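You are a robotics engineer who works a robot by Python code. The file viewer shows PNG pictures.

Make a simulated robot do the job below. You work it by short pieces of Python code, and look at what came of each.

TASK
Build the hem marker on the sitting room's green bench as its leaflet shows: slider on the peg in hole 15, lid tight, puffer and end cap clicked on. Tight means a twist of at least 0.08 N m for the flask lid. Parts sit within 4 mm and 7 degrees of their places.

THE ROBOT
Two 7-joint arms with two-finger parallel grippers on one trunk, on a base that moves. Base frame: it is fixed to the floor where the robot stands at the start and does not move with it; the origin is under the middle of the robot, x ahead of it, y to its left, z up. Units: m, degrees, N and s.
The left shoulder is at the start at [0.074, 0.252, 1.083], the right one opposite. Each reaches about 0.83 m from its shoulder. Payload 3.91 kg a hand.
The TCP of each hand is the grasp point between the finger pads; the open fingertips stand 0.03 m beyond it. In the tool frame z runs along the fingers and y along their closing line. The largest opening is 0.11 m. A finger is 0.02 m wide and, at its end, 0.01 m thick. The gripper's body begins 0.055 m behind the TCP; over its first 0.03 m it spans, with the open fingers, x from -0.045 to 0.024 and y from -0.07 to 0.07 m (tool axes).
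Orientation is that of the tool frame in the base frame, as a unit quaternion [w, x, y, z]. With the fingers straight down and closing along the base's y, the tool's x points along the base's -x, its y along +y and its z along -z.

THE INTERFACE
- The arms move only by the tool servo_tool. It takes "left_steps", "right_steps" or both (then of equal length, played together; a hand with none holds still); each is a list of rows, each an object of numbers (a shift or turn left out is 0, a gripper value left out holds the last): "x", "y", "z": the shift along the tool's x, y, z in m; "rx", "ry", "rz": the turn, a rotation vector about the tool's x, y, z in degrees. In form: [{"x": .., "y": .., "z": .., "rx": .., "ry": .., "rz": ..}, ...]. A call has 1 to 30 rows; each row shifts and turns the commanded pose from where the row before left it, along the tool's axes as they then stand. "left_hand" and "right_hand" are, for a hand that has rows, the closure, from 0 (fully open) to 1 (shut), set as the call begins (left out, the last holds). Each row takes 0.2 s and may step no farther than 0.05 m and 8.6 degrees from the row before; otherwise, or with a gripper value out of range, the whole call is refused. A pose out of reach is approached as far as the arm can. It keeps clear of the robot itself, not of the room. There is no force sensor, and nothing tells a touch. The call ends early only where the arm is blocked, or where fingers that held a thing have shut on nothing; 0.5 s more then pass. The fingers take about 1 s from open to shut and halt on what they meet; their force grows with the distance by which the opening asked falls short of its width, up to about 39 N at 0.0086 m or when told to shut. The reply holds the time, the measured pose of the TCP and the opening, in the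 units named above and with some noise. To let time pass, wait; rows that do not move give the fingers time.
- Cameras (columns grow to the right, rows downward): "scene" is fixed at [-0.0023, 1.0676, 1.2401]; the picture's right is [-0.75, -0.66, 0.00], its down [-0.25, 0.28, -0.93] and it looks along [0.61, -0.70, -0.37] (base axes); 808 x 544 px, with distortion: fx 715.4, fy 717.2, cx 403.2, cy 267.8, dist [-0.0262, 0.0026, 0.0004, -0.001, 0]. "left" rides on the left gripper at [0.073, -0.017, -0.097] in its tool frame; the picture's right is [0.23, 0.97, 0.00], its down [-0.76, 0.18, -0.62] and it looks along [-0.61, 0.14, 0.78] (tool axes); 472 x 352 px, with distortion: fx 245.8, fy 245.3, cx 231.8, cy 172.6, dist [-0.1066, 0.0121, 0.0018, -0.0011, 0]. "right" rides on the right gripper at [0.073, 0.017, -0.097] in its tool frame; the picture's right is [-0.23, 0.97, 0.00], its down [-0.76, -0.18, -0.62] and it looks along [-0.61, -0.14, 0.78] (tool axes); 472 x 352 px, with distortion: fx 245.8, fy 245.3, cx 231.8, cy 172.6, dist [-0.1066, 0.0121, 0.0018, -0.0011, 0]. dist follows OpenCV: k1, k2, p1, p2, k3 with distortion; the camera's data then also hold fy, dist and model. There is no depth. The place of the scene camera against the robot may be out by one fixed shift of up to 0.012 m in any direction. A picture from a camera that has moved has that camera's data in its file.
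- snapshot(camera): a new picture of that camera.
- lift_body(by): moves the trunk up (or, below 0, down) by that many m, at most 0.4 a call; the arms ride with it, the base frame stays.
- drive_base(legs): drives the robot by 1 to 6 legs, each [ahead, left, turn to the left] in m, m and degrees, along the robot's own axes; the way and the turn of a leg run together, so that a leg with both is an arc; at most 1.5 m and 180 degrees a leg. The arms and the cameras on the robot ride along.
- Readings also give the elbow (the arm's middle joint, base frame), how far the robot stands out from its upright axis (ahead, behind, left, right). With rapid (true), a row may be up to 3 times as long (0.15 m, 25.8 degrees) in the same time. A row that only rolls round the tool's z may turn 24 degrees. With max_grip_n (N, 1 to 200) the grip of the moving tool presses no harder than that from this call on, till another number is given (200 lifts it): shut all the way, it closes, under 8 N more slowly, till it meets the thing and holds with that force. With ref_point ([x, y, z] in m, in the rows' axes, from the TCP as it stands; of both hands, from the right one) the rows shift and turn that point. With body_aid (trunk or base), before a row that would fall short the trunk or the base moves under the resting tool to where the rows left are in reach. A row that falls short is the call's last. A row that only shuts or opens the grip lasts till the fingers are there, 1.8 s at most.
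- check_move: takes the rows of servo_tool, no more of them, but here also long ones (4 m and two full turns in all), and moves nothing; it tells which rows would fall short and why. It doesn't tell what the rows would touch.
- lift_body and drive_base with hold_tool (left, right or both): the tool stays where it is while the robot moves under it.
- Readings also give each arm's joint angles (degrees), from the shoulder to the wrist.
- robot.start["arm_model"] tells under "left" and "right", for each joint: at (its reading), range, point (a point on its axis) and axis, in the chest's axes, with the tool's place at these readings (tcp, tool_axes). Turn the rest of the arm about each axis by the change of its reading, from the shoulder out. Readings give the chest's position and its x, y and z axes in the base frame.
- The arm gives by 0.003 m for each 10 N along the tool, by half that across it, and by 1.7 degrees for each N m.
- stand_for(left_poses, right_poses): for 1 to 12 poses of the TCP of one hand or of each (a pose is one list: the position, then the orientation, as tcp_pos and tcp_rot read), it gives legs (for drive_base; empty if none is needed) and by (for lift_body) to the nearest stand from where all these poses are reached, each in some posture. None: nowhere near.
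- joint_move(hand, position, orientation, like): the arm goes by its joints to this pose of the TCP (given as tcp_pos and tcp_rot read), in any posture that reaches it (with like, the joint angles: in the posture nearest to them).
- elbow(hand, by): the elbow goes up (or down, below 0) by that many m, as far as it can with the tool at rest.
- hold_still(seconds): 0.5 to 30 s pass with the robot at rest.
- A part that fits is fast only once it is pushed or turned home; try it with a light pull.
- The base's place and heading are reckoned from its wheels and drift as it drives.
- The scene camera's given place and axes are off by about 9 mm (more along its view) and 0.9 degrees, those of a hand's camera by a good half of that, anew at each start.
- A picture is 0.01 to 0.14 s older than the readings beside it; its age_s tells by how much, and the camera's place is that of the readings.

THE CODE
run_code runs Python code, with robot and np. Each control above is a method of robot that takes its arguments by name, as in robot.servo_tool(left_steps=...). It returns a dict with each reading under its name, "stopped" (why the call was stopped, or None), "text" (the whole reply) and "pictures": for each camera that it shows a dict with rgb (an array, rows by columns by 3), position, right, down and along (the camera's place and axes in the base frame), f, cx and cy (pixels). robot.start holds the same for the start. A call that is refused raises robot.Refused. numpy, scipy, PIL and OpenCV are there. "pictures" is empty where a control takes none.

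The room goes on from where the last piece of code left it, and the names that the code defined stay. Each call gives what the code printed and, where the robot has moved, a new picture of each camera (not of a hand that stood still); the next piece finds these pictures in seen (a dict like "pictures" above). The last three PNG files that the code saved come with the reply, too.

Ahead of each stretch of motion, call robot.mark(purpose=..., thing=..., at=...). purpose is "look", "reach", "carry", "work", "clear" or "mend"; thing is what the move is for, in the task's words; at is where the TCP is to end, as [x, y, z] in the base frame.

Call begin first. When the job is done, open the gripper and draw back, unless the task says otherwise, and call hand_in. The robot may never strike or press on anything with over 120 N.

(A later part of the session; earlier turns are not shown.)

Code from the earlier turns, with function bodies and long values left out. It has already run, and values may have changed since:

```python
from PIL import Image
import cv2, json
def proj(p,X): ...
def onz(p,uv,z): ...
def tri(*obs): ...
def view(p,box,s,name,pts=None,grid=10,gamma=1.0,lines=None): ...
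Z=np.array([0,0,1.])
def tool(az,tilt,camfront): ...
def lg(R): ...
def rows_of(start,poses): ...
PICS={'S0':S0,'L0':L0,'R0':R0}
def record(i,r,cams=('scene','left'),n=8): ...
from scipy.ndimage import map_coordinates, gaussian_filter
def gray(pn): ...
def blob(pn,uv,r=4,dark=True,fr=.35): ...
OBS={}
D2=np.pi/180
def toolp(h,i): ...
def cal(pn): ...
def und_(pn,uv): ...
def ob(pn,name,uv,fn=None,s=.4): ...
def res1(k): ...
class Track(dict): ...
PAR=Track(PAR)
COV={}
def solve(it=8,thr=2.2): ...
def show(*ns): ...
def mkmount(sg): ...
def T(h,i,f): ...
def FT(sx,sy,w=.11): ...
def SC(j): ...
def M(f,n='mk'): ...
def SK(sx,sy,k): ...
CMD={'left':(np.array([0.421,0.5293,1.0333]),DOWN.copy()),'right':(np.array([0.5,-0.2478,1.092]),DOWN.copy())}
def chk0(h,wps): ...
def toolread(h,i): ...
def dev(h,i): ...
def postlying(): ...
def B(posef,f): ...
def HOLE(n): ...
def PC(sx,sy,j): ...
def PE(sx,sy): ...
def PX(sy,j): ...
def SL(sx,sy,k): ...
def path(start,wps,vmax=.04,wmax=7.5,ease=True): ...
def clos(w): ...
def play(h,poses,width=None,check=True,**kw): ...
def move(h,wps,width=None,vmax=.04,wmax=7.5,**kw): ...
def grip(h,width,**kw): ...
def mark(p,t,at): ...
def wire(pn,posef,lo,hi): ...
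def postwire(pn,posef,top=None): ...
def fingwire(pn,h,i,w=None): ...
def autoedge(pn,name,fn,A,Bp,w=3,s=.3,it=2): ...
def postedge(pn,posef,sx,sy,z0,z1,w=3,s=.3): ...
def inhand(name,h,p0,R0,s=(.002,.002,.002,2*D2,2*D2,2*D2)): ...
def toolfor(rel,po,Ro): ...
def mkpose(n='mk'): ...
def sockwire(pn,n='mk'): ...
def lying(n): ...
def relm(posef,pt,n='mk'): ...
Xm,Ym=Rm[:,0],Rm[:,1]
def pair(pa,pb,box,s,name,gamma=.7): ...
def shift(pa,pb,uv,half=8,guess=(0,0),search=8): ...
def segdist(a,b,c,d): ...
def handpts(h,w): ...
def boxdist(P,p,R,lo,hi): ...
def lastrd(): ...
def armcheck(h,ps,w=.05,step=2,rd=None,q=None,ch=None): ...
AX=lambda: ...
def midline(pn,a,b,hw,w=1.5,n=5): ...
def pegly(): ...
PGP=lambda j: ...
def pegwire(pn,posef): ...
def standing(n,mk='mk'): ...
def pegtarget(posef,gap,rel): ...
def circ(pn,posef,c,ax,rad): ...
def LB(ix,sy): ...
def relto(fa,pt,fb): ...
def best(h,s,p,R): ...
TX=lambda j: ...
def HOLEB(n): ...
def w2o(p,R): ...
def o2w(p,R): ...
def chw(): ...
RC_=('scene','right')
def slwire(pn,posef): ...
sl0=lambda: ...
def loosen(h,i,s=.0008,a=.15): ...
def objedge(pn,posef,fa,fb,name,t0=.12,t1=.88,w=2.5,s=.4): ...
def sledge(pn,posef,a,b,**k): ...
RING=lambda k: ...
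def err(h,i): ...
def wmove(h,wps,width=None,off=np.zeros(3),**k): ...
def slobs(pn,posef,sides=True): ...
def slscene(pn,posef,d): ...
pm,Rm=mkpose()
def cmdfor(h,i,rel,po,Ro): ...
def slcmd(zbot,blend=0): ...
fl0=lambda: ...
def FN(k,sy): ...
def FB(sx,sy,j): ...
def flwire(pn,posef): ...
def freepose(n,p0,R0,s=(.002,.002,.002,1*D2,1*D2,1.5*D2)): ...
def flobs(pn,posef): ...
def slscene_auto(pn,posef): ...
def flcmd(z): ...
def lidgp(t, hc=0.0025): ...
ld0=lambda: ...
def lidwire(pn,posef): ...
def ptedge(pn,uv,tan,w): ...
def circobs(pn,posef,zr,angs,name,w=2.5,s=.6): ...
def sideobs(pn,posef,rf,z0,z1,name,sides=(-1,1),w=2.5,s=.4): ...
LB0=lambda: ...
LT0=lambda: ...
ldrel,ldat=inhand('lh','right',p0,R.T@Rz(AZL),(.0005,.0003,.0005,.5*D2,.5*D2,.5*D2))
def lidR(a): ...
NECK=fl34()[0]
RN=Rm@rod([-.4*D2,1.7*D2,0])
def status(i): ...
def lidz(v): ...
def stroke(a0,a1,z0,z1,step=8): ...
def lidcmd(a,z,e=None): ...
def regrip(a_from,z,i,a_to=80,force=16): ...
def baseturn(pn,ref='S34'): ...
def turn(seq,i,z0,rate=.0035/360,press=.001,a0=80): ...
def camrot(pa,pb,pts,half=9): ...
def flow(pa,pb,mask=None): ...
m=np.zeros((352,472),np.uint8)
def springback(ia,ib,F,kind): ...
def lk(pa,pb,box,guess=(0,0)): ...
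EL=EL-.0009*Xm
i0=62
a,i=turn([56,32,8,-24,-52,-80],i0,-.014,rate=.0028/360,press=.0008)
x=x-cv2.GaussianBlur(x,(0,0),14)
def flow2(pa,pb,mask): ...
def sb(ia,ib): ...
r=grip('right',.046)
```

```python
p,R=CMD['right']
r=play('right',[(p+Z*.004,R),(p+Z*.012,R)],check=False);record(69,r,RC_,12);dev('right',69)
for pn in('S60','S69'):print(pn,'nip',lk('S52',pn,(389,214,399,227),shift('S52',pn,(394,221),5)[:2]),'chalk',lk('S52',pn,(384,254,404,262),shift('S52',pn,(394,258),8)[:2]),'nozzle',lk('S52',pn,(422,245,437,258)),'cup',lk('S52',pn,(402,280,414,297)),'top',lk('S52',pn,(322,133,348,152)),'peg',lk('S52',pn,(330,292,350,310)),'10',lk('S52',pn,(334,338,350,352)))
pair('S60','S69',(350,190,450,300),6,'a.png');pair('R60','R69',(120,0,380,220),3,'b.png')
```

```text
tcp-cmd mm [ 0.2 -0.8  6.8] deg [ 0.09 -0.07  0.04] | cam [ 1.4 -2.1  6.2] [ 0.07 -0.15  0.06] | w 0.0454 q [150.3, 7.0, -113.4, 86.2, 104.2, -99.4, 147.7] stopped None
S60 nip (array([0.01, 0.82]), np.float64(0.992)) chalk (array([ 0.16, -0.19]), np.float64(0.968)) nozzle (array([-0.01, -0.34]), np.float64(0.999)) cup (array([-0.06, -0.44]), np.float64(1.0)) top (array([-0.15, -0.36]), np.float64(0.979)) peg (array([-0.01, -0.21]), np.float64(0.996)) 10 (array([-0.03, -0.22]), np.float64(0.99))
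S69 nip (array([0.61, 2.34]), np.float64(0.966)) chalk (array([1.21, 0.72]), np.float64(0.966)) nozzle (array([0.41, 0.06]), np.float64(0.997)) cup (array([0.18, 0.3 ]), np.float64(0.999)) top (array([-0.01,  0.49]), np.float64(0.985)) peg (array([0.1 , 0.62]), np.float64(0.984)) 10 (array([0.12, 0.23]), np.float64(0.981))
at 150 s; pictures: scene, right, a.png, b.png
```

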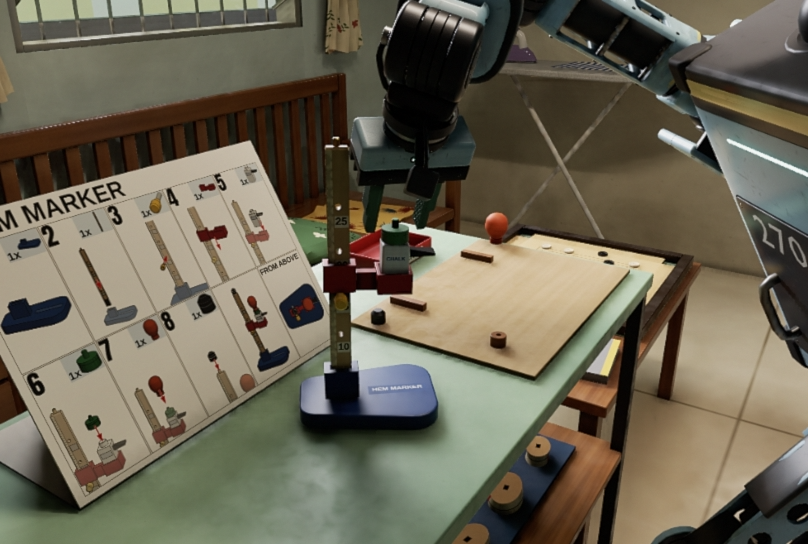

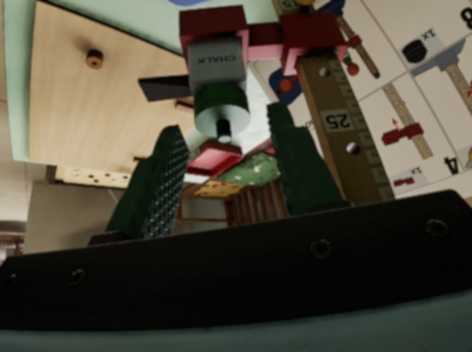

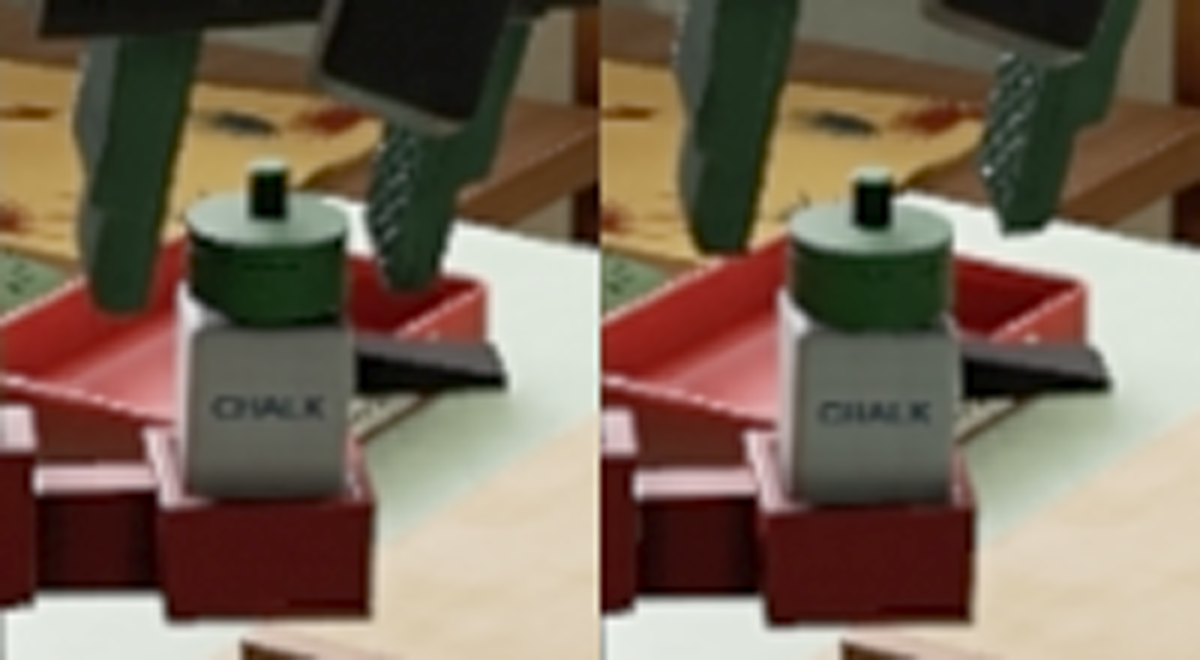

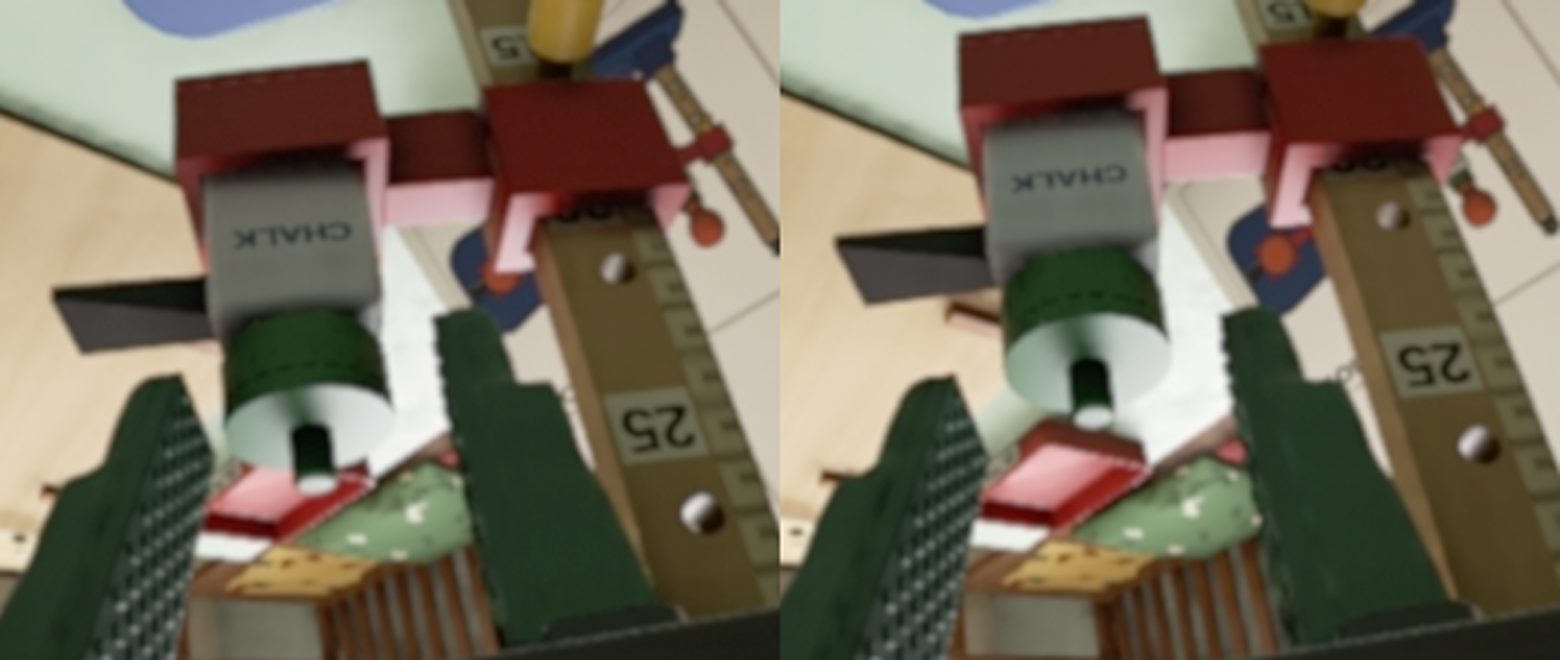

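```python
print([k for k in OBS if k[0] in('S34','R34','S35','R35','S36','R36','S37','R37','R33','R32')])
print(ldrel(),PAR['fing'],PAR['fd'])
```

```text
[('R34', 'lb-60'), ('R34', 'lb-30'), ('R34', 'lb0'), ('R34', 'lb30'), ('R34', 'lt100'), ('R34', 'lt130'), ('R34', 'lt155'), ('R34', 'lt205'), ('R34', 'lt230'), ('R34', 'lt260'), ('S34', 'ls-1'), ('S34', 'ls1'), ('S34', 'lt140'), ('S34', 'lt220'), ('R34', 'brown'), ('S34', 'neck'), ('R33', 'neck'), ('R33', 'fn1'), ('R33', 'fn2'), ('R33', 'fn3'), ('R33', 'sk'), ('S34', 'nzf'), ('R35', 'lb-60'), ('R35', 'lb-30'), ('R35', 'lb0'), ('R35', 'lb30'), ('R35', 'lt100'), ('R35', 'lt125'), ('R35', 'lt150'), ('R35', 'lt210'), ('R35', 'lt235'), ('R35', 'lt260'), ('R36', 'lb-50'), ('R36', 'lb-25'), ('R36', 'lb0'), ('R36', 'lb25'), ('R36', 'lt135'), ('R36', 'lt150'), ('R36', 'lt210'), ('R36', 'lt225'), ('S37', 'nip'), ('S37', 'ltc'), ('R37', 'fn1'), ('R37', 'fn2'), ('R37', 'fn3'), ('R37', 'fe'), ('S37', 'lb15'), ('S37', 'lb40'), ('R37', 'lb-50'), ('R37', 'lb-25'), ('R37', 'lt135'), ('R37', 'lt150'), ('R37', 'lt210'), ('R37', 'lt225'), ('S34', "sl(-1, -1, 'o')"), ('S34', "sl(-1, -1, 'b')"), ('S34', "sl(1, -1, 'b')"), ('S34', "sl(-1, -1, 'cb')"), ('S34', "sl(1, -1, 'cb')"), ('S34', "sl(1, -1, 'co')"), ('S34', "sl(-1, -1, 'co')"), ('R37', 'p25'), ('S34', 'pe-11-0.08'), ('S34', 'pe-110.06'), ('S34', 'pe1-1-0.08'), ('S34', 'pe1-10.06'), ('S34', 'topf')]
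(array([ 0.0052, -0.0002,  0.0338]), array([[-0.8675, -0.0042, -0.4975],
       [-0.0023,  1.    , -0.0045],
       [ 0.4975, -0.0028, -0.8675]])) [0.0095 0.0007 0.0298] [ 0.0149 -0.0111 -0.0616  0.0446  0.0092 -0.0225  0.015   0.0039 -0.0174]
at 150 s; pictures: none, as the robot has not moved
```

```python
loosen('right',69)
ld69=freepose('ld69',NECK+RN[:,2]*-.0085+Xm*.0005,RN,s=(.003,.003,.003,1*D2,1*D2,.1*D2))
def two(i,posef,boxS,boxR,sS=9,sR=6,wf=lidwire,fing=True):
    for pn,bx,s,nm in[(f'S{i}',boxS,sS,'a.png'),(f'R{i}',boxR,sR,'b.png')]:
        pts=[np.reshape(OBS[k][4],(-1,2)) for k in OBS if k[0]==pn]
        view(PICS[pn],bx,s,nm,lines=wf(pn,posef)+(fingwire(pn,'right',i) if fing else []),gamma=.7,pts=np.vstack(pts) if pts else None)
two(69,ld69,(355,195,440,270),(150,60,300,170))
```

```text
at 150 s; pictures: a.png, b.png
```

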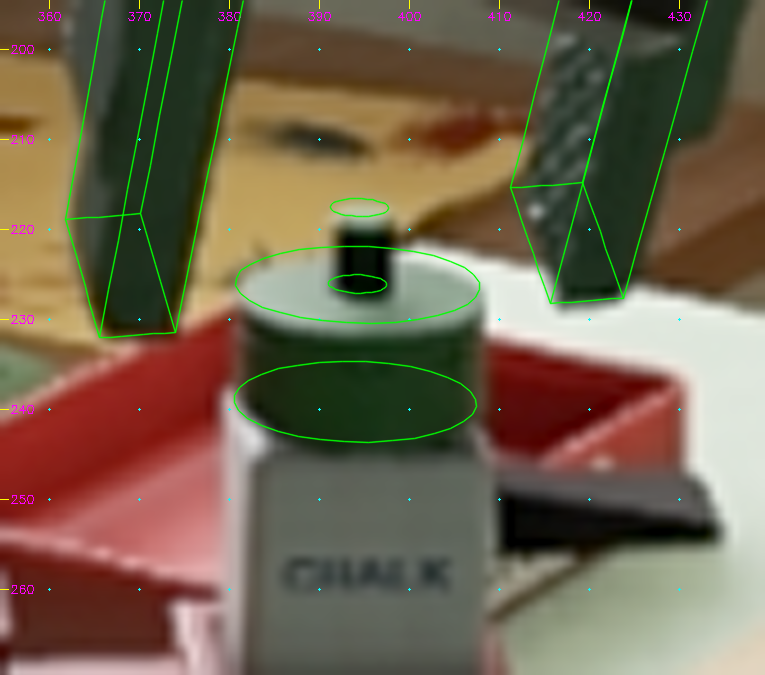

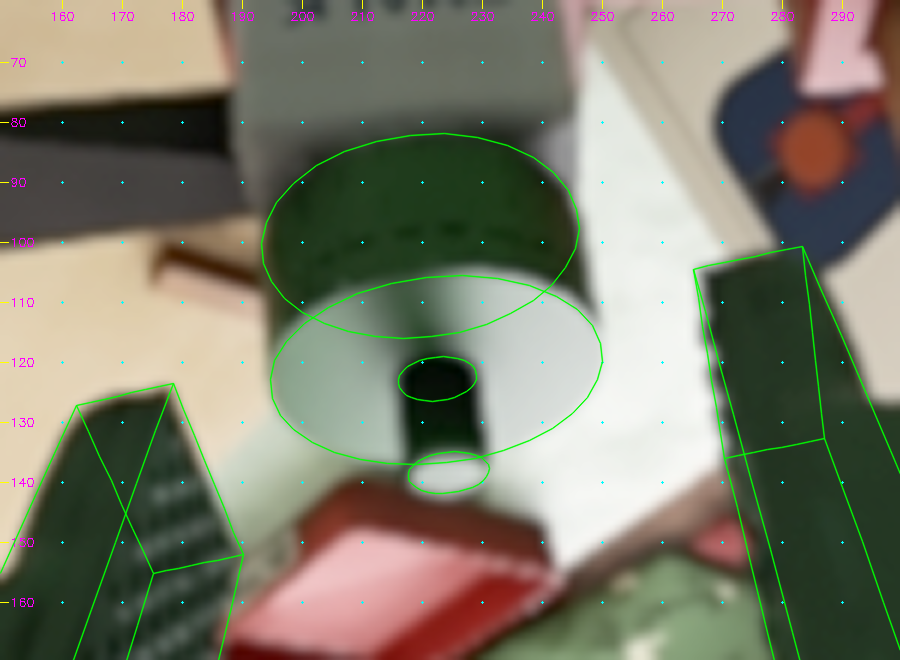

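```python
LT=lambda:(PAR['ld'][1],PAR['ld'][0]);NT=lambda:(PAR['ld'][3],PAR['ld'][2])
PAR['ld69'][2]=-.001
ob('S69','nip',blob('S69',(394.7,218.5),3,dark=False),B(ld69,lambda:[0,0,PAR['ld'][3]]),.4)
circobs('S69',ld69,LT,[-50,-25,0,25,50,130,230],'lt',2)
sideobs('S69',ld69,lambda:PAR['ld'][0],.005,.012,'ls',w=2)
circobs('R69',ld69,LT,[-70,-50,-30,30,50,70,110,130,230],'lt',2.5)
ob('R69','nip',(223.8,138.8),B(ld69,lambda:[0,0,PAR['ld'][3]]),.6)
solve(thr=3.2)
print(relm(ld69,np.zeros(3)),COV['ld69'],PAR['nright69'],Rm.T@(NECK-pm),np.degrees(lg(Rm.T@RN)))
two(69,ld69,(355,195,440,270),(150,60,300,170))
```

```text
chi2 333.8 n 874
  big ('S69', 'ls-1') (np.float64(3.6), np.float64(0.24))
(array([ 63.94,  -1.64, 153.39]), array([ 0.16,  1.36, -0.  ])) [0.0004 0.0015 0.0006 0.0126 0.0103 0.0017] [-0.0002  0.     -0.001   0.0002  0.0001 -0.0001] [0.0632 0.0003 0.162 ] [-0.4  1.7 -0. ]
at 150 s; pictures: a.png, b.png
```

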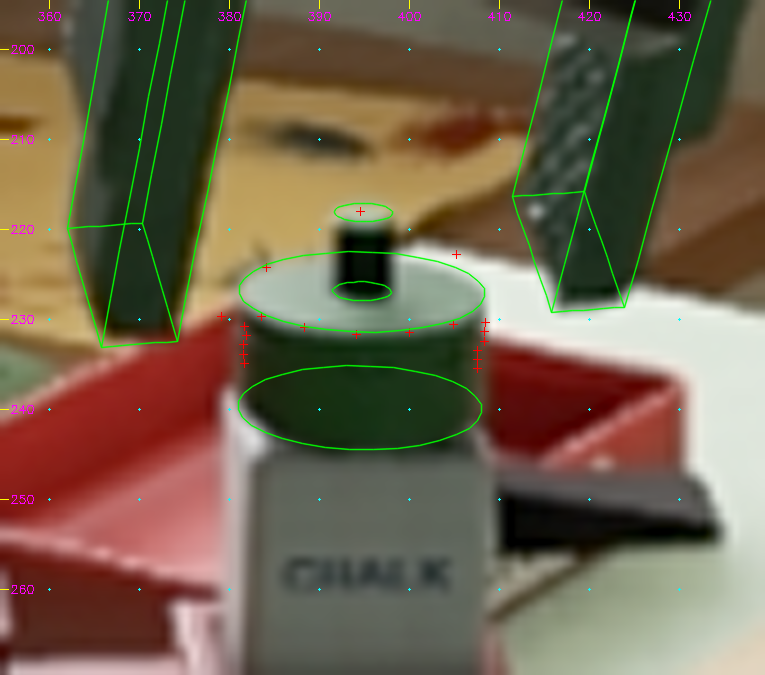

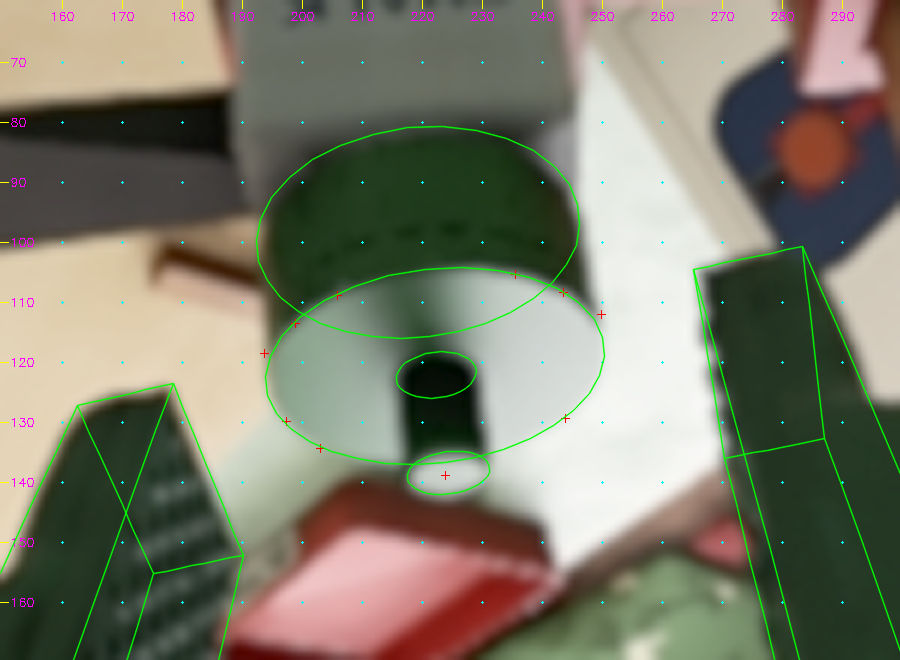

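```python
for k in [('S69','ls-1'),('S69','lt130'),('S69','lt230')]: OBS.pop(k,None)
p,R=toolp('right',69);CMD['right']=w2o(p+Z*.0004,R)
NECK0=NECK.copy();NECK=pm+Rm@[.0641,-.0008,.162];EL=np.zeros(3)
mark('work','flask lid',lidcmd(-70,-.008)[0])
ps=[lidcmd(-75,.001),lidcmd(-67,-.0025),lidcmd(-59,-.0055),lidcmd(-53,-.0074),lidcmd(-50,-.0078)]
print([np.round(list(x.values()),4) for x in rows_of(CMD['right'],ps)])
r=play('right',ps)
r=play('right',[CMD['right']],0.0,check=False,max_grip_n=28);record(70,r,RC_);dev('right',70)
r=play('right',[lidcmd(-54,-.0081),lidcmd(-58,-.0084),lidcmd(-61,-.0085)]);record(71,r,RC_);dev('right',71)
for pn in('S70','S71'):print(pn,baseturn(pn),'chalk',lk('S69',pn,(385,255,405,263)),'nozzle',lk('S69',pn,(422,245,437,258)),'cup',lk('S69',pn,(402,280,414,297)),'top',lk('S69',pn,(322,133,348,152)))
def dashes(ids,name):
    x=np.hstack([PICS[f'R{k}']['f32'][98:165,190:260] for k in ids])[...,1].astype(np.float32)
    x=cv2.resize(x,None,fx=7,fy=7,interpolation=cv2.INTER_CUBIC);x=np.log(np.clip(x,1,None));x=x-cv2.GaussianBlur(x,(0,0),14)
    Image.fromarray(np.clip(128+x*500,0,255).astype(np.uint8)).save(name)
dashes([70,71],'a.png');pair('S70','S71',(290,120,460,440),3,'b.png')
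```

```text
[array([ 0.0027, -0.0011, -0.0009, -2.4385, -0.011 , -4.3071]), array([ 0.0017, -0.0017,  0.0031, -3.9844, -0.025 , -6.9372]), array([ 0.0014, -0.0017,  0.0026, -3.9844, -0.025 , -6.9372]), array([ 0.0009, -0.0013,  0.0017, -2.9883, -0.0188, -5.2029]), array([ 0.0002, -0.0006,  0.0003, -1.4941, -0.0094, -2.6014])]
tcp-cmd mm [0.4 2.1 0.4] deg [-0.05  0.18 -0.05] | cam [ 0.8  0.3 -0.1] [-0.05  0.29 -0.04] | w 0.0285 q [152.0, 13.0, -112.2, 100.8, 93.2, -89.8, 129.3] stopped None
tcp-cmd mm [ 0.7 -0.3  0.7] deg [0.11 0.15 0.3 ] | cam [-0.5  0.3 -1.3] [0.14 0.04 0.31] | w 0.0285 q [151.8, 10.3, -113.2, 96.0, 97.1, -92.6, 136.4] stopped None
S70 (np.float64(-0.1), np.float64(0.2)) chalk (array([-0.46,  0.01]), np.float64(0.978)) nozzle (array([-0.33, -0.02]), np.float64(0.998)) cup (array([-0.06,  0.05]), np.float64(1.0)) top (array([-0.01,  0.14]), np.float64(0.976))
S71 (np.float64(-0.3), np.float64(0.6)) chalk (array([-1.97,  0.52]), np.float64(0.954)) nozzle (array([-0.11,  1.7 ]), np.float64(0.991)) cup (array([-0.94,  1.25]), np.float64(0.998)) top (array([-0.1, -0.8]), np.float64(0.973))
at 154 s; pictures: scene, right, a.png, b.png
```

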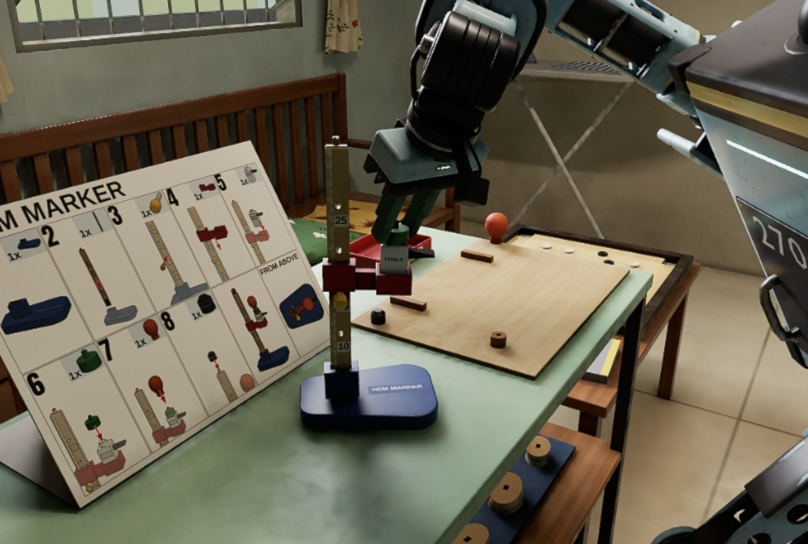

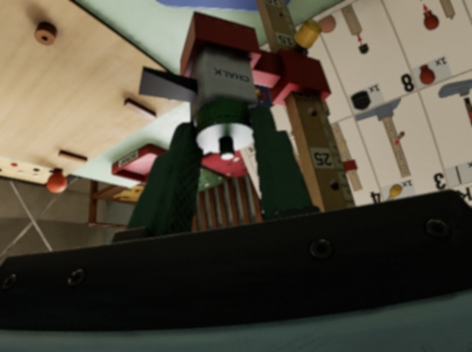

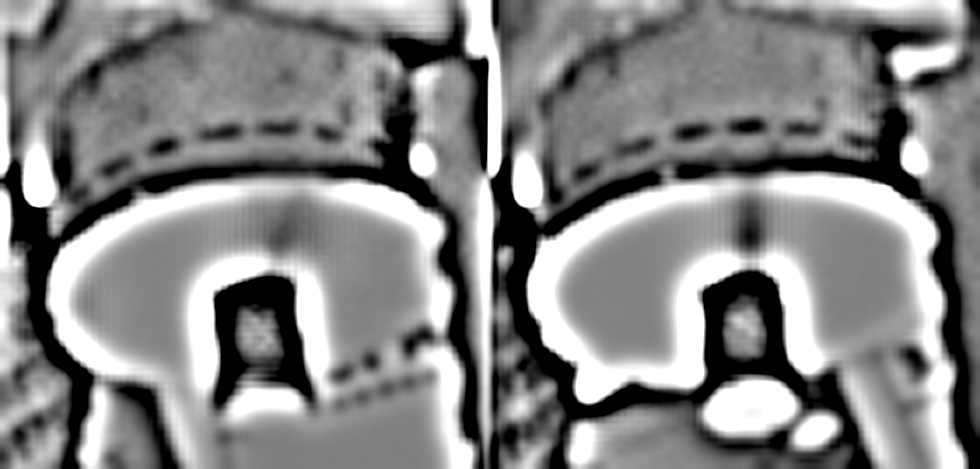

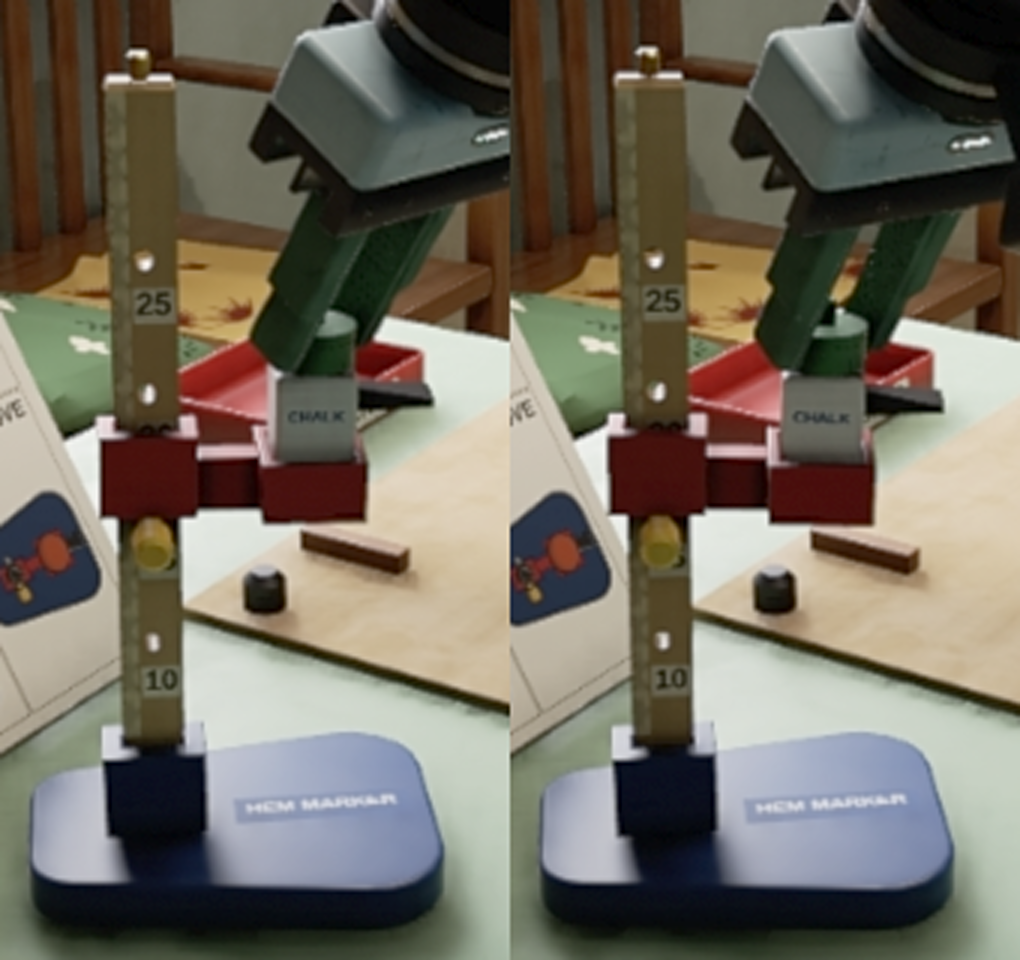

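```python
view(PICS['S69'],(470,200,530,255),14,'a.png',gamma=.7,grid=5)
view(PICS['R71'],(30,150,90,205),14,'b.png',gamma=.7,grid=5,pts=proj(cal('R71'),[[.698,.007,.8075],[.698,.007,.767]]))
view(PICS['S69'],(125,285,335,455),5,'c.png',grid=0)
print(proj(cal('S69'),[[.698,.007,.8075],[.698,.007,.767]]))
```

```text
[[496.0277 223.073 ]
 [495.0493 243.5915]]
at 154 s; pictures: a.png, b.png, c.png
```

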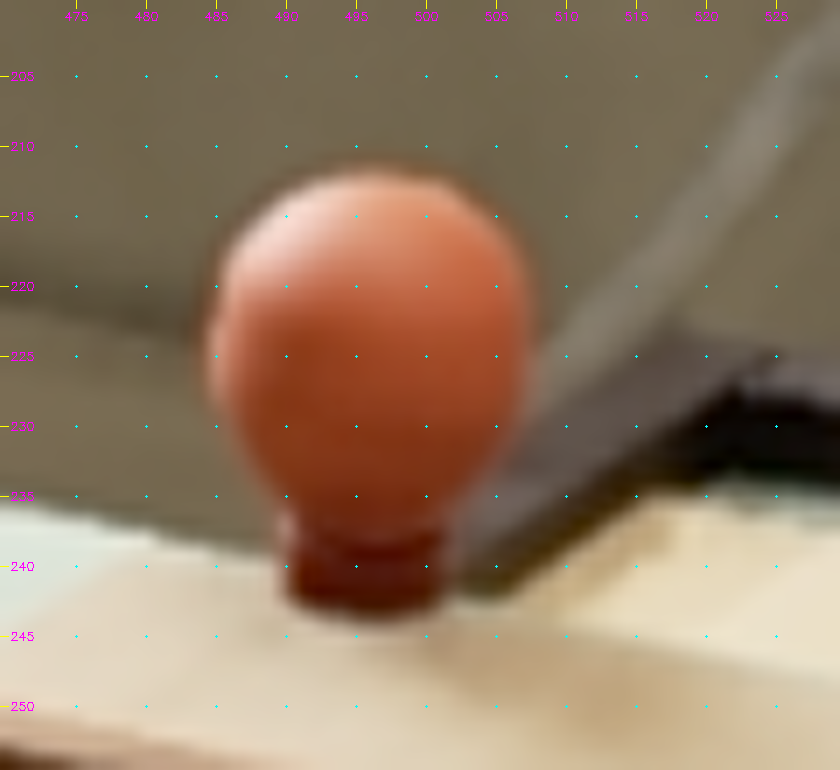

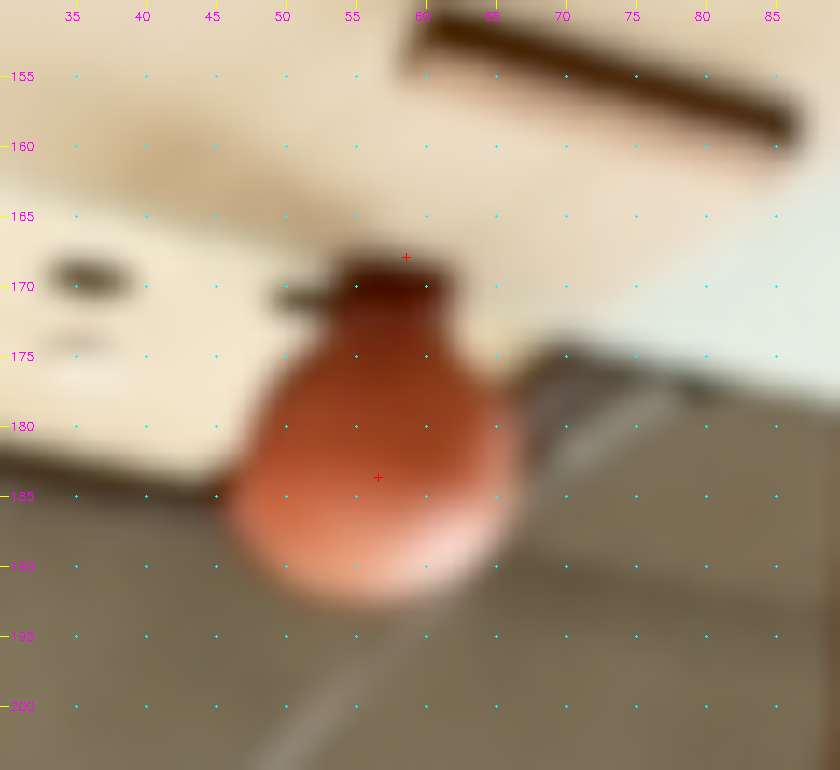

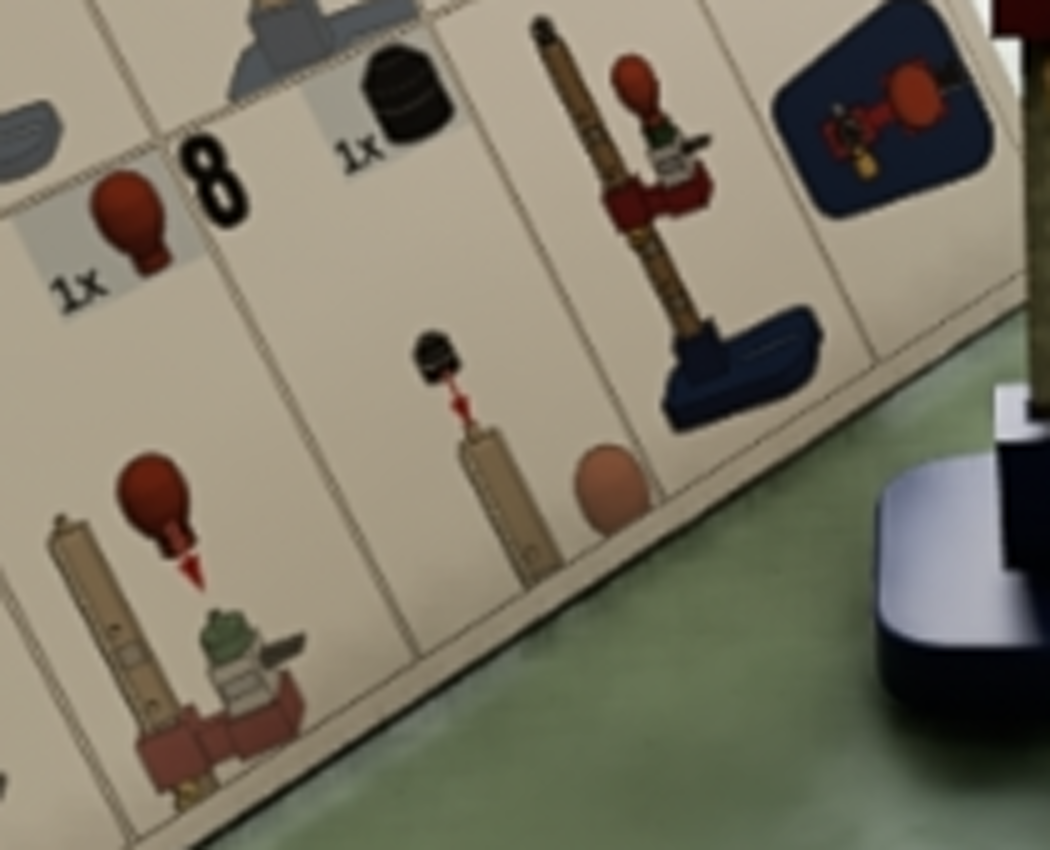

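```python
pb=onz(cal('S69'),(495.6,241.6),.767);print(pb,onz(cal('R71'),(57.5,169.3),.767),tri((cal('S69'),(496,223.3)),(cal('R71'),(56.5,183.4))))
PB=np.array([.702,-.001,.804])
def pufgrasp(c,az,lean=24,d=.016):
    R=tool(az,lean,False);return np.array(c)-R[:,2]*d,R
pg_,Rg_=pufgrasp(PB,30)
p0,R0=o2w(*lidcmd(-57,-.0078))
wp=[(p0+Z*.012,R0,.02),(p0+Z*.04-R0[:,2]*.008,R0,.03),((p0+pg_)/2*[1,1,0]+[-.03,0,1.01],tool(10,27,False),.048),(pg_-Rg_[:,2]*.11+[-.008,.025,0],tool(27,24,False),.045),(pg_-Rg_[:,2]*.065,Rg_,.03)]
st=lidcmd(-57,-.0078)
ps=path(st,[w2o(w[0],w[1])+tuple(w[2:]) for w in wp]);print(len(ps))
armcheck('right',[o2w(*x) for x in ps]+[(pg_,Rg_)],.06,2,ch=chw())
print(robot.check_move(right_steps=rows_of(CMD['right'],[st]+ps+[w2o(pg_,Rg_)]))['text'])
```

```text
[ 0.7034 -0.0027  0.767 ] [ 0.7009 -0.0019  0.767 ] (array([0.6968, 0.009 , 0.8078]), [0.0, 0.0])
22
0 [0.475 0.526 1.008] [ 153   11 -113   97   96  -92  133] 0.0 elb [0.51 0.27 1.25] fore-post 0.181 hand-post 0.015 low 0.976
2 [0.471 0.526 1.047] [ 156   11 -110   95   99  -95  130] 0.0 elb [0.5  0.26 1.26] fore-post 0.207 hand-post 0.019 low 1.015
4 [0.483 0.489 1.042] [ 157   18 -111  105   98  -94  130] 0.0 elb [0.52 0.23 1.27] fore-post 0.206 hand-post 0.036 low 1.011
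6 [0.507 0.411 1.033] [ 160   33 -112  121   95  -92  127] 0.0 elb [0.56 0.14 1.26] fore-post 0.232 hand-post 0.092 low 1.001
8 [0.536 0.322 1.02 ] [ 164   53 -115  136   90  -92  116] 0.0 elb [0.58 0.04 1.23] fore-post 0.294 hand-post 0.177 low 0.989
10 [0.56  0.247 1.007] [ 168   73 -118  142   86  -96   99] 4.7 elb [ 0.57 -0.06  1.16] fore-post 0.355 hand-post 0.253 low 0.976
12 [0.582 0.175 0.991] [ 168   94 -115  142   84 -102   77] 15.2 elb [ 0.53 -0.13  1.08] fore-post 0.422 hand-post 0.327 low 0.960
14 [0.604 0.103 0.972] [ 167  114 -109  142   78 -105   52] 7.9 elb [ 0.46 -0.18  1.  ] fore-post 0.501 hand-post 0.402 low 0.940
16 [0.626 0.041 0.949] [ 164  127 -105  138   74 -102   31] 0.0 elb [ 0.4  -0.2   0.96] fore-post 0.564 hand-post 0.468 low 0.917
18 [0.647 0.001 0.922] [ 163  132 -105  131   72  -98   16] 0.0 elb [ 0.37 -0.2   0.94] fore-post 0.607 hand-post 0.512 low 0.891
20 [ 0.669 -0.016  0.887] [ 163  134 -109  125   70  -92    7] 0.0 elb [ 0.36 -0.2   0.94] fore-post 0.629 hand-post 0.533 low 0.856
22 [ 0.696 -0.004  0.819] [ 165  134 -123  118   63  -81    5] 0.0 elb [ 0.37 -0.19  0.92] fore-post 0.622 hand-post 0.529 low 0.787
right hand would fall short: row 13, 14, 15, 16, 17, 18, 19, 20 (row 13: joint 4 at its end (1 is at the shoulder); short by 0.025 m and 1.0 degrees; another posture of the arm reaches the last pose; with body_aid the robot looks for a place from which the rows are in reach)
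at 154 s; pictures: scene
```

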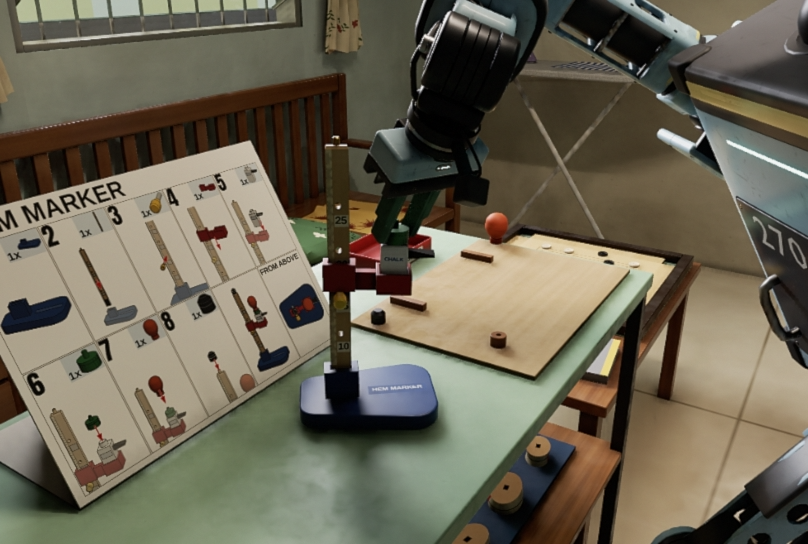

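```python
def topuf(az,mid,lean=22):
    pg_,Rg_=pufgrasp(PB,az,lean)
    wp=[(p0+Z*.012,R0,.02),(p0+Z*.036+[.003,-.008,0],R0,.03),(mid,tool((az-9)/2,22,False),.048),(pg_-Rg_[:,2]*.09+[.006,.04,0],tool(az-3,lean,False),.045),(pg_-Rg_[:,2]*.055,Rg_,.03)]
    return path(st,[w2o(w[0],w[1])+tuple(w[2:]) for w in wp]),pg_,Rg_
for az,mid in[(30,[.62,.27,.98]),(20,[.62,.27,.98]),(10,[.62,.27,.98])]:
    ps,pg_,Rg_=topuf(az,np.array(mid));print(az,len(ps))
    armcheck('right',[o2w(*x) for x in ps]+[(pg_,Rg_)],.06,3,ch=chw())
    print(robot.check_move(right_steps=rows_of(CMD['right'],[st]+ps+[w2o(pg_,Rg_)]))['text'])
print([(j['range']) for j in robot.start['arm_model']['right']['joints']] if 'joints' in robot.start['arm_model']['right'] else robot.start['arm_model']['right'])
```

```text
30 19
0 [0.475 0.526 1.009] [ 153   11 -113   97   96  -92  133] 0.0 elb [0.51 0.27 1.25] fore-post 0.181 hand-post 0.015 low 0.977
3 [0.501 0.48  1.03 ] [ 156   21 -112  106   97  -92  129] 0.0 elb [0.54 0.21 1.26] fore-post 0.189 hand-post 0.034 low 0.998
6 [0.573 0.367 1.004] [ 159   48 -117  123   89  -88  112] 0.0 elb [0.58 0.07 1.22] fore-post 0.234 hand-post 0.133 low 0.973
9 [0.626 0.25  0.975] [ 163   77 -122  131   81  -89   86] 0.0 elb [ 0.57 -0.07  1.14] fore-post 0.345 hand-post 0.261 low 0.943
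12 [0.653 0.134 0.946] [ 163  106 -117  134   73  -95   54] 0.0 elb [ 0.49 -0.17  1.03] fore-post 0.466 hand-post 0.382 low 0.914
15 [0.671 0.033 0.91 ] [ 160  124 -110  128   72  -92   23] 0.0 elb [ 0.4  -0.2   0.97] fore-post 0.575 hand-post 0.484 low 0.879
18 [ 0.679 -0.014  0.87 ] [ 158  131 -111  122   71  -87    8] 0.0 elb [ 0.37 -0.21  0.96] fore-post 0.627 hand-post 0.533 low 0.838
19 [ 0.697 -0.004  0.819] [ 160  130 -122  117   66  -79    8] 0.0 elb [ 0.38 -0.2   0.95] fore-post 0.620 hand-post 0.528 low 0.787
every row is in reach
20 19
0 [0.475 0.526 1.008] [ 153   11 -113   97   96  -92  133] 0.0 elb [0.51 0.27 1.25] fore-post 0.181 hand-post 0.015 low 0.977
3 [0.501 0.481 1.03 ] [ 156   21 -112  106   97  -93  130] 0.0 elb [0.53 0.21 1.26] fore-post 0.189 hand-post 0.033 low 0.998
6 [0.573 0.368 1.005] [ 159   47 -117  122   90  -89  115] 0.0 elb [0.58 0.08 1.22] fore-post 0.229 hand-post 0.129 low 0.973
9 [0.625 0.252 0.975] [ 163   75 -123  131   81  -90   92] 0.0 elb [ 0.57 -0.06  1.15] fore-post 0.336 hand-post 0.254 low 0.944
12 [0.651 0.137 0.945] [ 164  103 -119  134   72  -96   64] 0.0 elb [ 0.5  -0.16  1.04] fore-post 0.453 hand-post 0.376 low 0.914
15 [0.668 0.038 0.909] [ 159  123 -112  130   68  -94   36] 0.0 elb [ 0.41 -0.2   0.98] fore-post 0.558 hand-post 0.479 low 0.878
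18 [ 0.677 -0.01   0.87 ] [ 157  130 -112  124   66  -87   21] 0.0 elb [ 0.37 -0.21  0.96] fore-post 0.611 hand-post 0.527 low 0.838
19 [ 0.696 -0.003  0.819] [ 159  129 -123  119   61  -79   20] 0.0 elb [ 0.38 -0.2   0.95] fore-post 0.607 hand-post 0.525 low 0.787
every row is in reach
10 19
0 [0.475 0.526 1.008] [ 153   11 -113   97   96  -92  133] 0.0 elb [0.51 0.27 1.25] fore-post 0.181 hand-post 0.015 low 0.976
3 [0.501 0.481 1.03 ] [ 156   21 -112  105   97  -93  130] 0.0 elb [0.53 0.22 1.26] fore-post 0.189 hand-post 0.033 low 0.998
6 [0.572 0.37  1.005] [ 159   46 -117  121   91  -90  118] 0.0 elb [0.58 0.08 1.23] fore-post 0.225 hand-post 0.125 low 0.974
9 [0.624 0.254 0.976] [ 163   73 -123  130   82  -92   98] 0.0 elb [ 0.57 -0.05  1.15] fore-post 0.327 hand-post 0.246 low 0.944
12 [0.65  0.141 0.945] [ 164  101 -121  134   71  -98   74] 0.0 elb [ 0.51 -0.15  1.05] fore-post 0.440 hand-post 0.365 low 0.913
15 [0.667 0.042 0.908] [ 159  121 -114  131   65  -96   48] 0.0 elb [ 0.42 -0.2   0.98] fore-post 0.541 hand-post 0.468 low 0.876
18 [ 0.676 -0.006  0.87 ] [ 157  129 -114  126   63  -89   34] 0.0 elb [ 0.38 -0.21  0.96] fore-post 0.594 hand-post 0.520 low 0.838
19 [ 0.696 -0.002  0.819] [ 158  128 -124  120   58  -80   34] 0.0 elb [ 0.38 -0.2   0.96] fore-post 0.594 hand-post 0.520 low 0.787
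every row is in reach
{'at': [7.3, 125.08, 40.6, 108.27, 123.86, -90.48, 37.8], 'range': [[-66.0, 170.0], [-23.0, 147.0], [-147.0, 147.0], [2.0, 144.0], [-164.0, 164.0], [-115.0, 115.0], [-172.0, 172.0]], 'point': [[0.02, -0.182, 0.0], [0.02, -0.252, 0.0], [0.0127, -0.3337, 0.0569], [0.0162, -0.5131, 0.2085], [0.0868, -0.4728, 0.2713], [0.2276, -0.345, 0.3579], [0.2559, -0.345, 0.3108]], 'axis': [[0.0, -1.0, 0.0], [-0.9919, 0.0, -0.1271], [-0.0731, -0.8183, 0.5701], [-0.7245, 0.4364, 0.5336], [0.6738, 0.6118, 0.4145], [0.5245, -0.791, 0.3149], [0.5149, 0.0001, -0.8573]], 'slides': [False, False, False, False, False, False, False], 'tcp': [0.3254, -0.345, 0.195], 'tool_axes': [[-0.8573, 0.0013, -0.5149], [0.0011, 1.0, 0.0008], [0.5149, 0.0001, -0.8573]]}
at 154 s; pictures: scene
```

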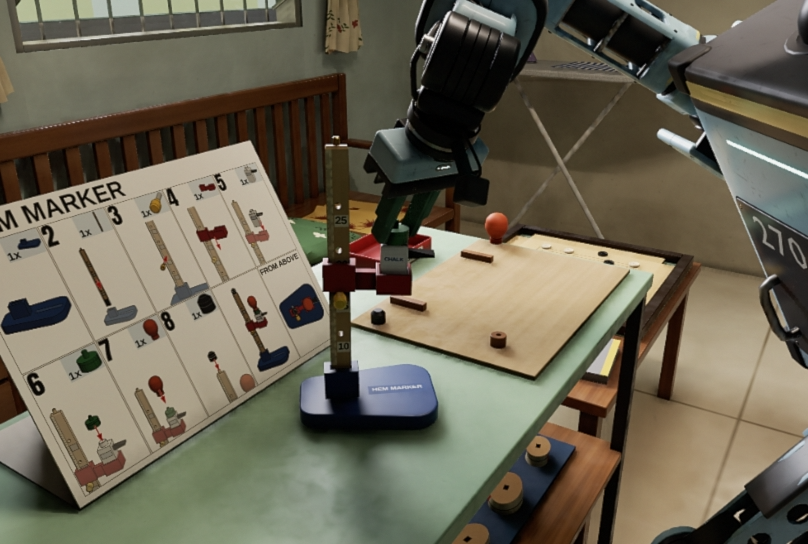

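```python
pg_,Rg_=pufgrasp(PB,25,22)
wp=[(p0+Z*.014,R0,.02),(p0+Z*.04+[.002,-.008,0],R0,.03),(np.array([.62,.27,.985]),tool(8,22,False),.048),(pg_-Rg_[:,2]*.09+[.006,.04,0],tool(22,22,False),.045),(pg_-Rg_[:,2]*.055,Rg_,.03)]
mark('clear','flask lid',w2o(wp[1][0],R0)[0])
play('right',[st],check=False)
grip('right',.058)
mark('reach','puffer',w2o(pg_,Rg_)[0])
r=wmove('right',wp);record(72,r,RC_,10);dev('right',72)
print(baseturn('S72'),'nip',lk('S69','S72',(390,215,400,229)),'chalk',lk('S69','S72',(385,255,405,263)),'nozzle',lk('S69','S72',(422,245,437,258)),'cup',lk('S69','S72',(402,280,414,297)),'top',lk('S69','S72',(322,133,348,152)))
view(PICS['R72'],(130,20,330,170),5,'a.png');view(PICS['S72'],(455,150,555,255),8,'b.png',gamma=.7);pair('S69','S72',(290,120,460,440),3,'c.png')
```

```text
tcp-cmd mm [-4.1  2.4  0.6] deg [ 0.06  0.11 -0.13] | cam [-3.   1.5 -1.7] [ 0.03  0.17 -0.11] | w 0.0577 q [143.9, 128.2, -107.2, 123.8, 72.4, -77.9, 17.9] stopped None
(np.float64(-0.2), np.float64(0.4)) nip (array([-0.69,  0.12]), np.float64(0.976)) chalk (array([-1.2 , -0.05]), np.float64(0.982)) nozzle (array([-0.34,  0.58]), np.float64(0.991)) cup (array([-0.39,  0.18]), np.float64(0.999)) top (array([-0.41, -0.04]), np.float64(0.964))
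at 160 s; pictures: scene, right, a.png, b.png, c.png
```

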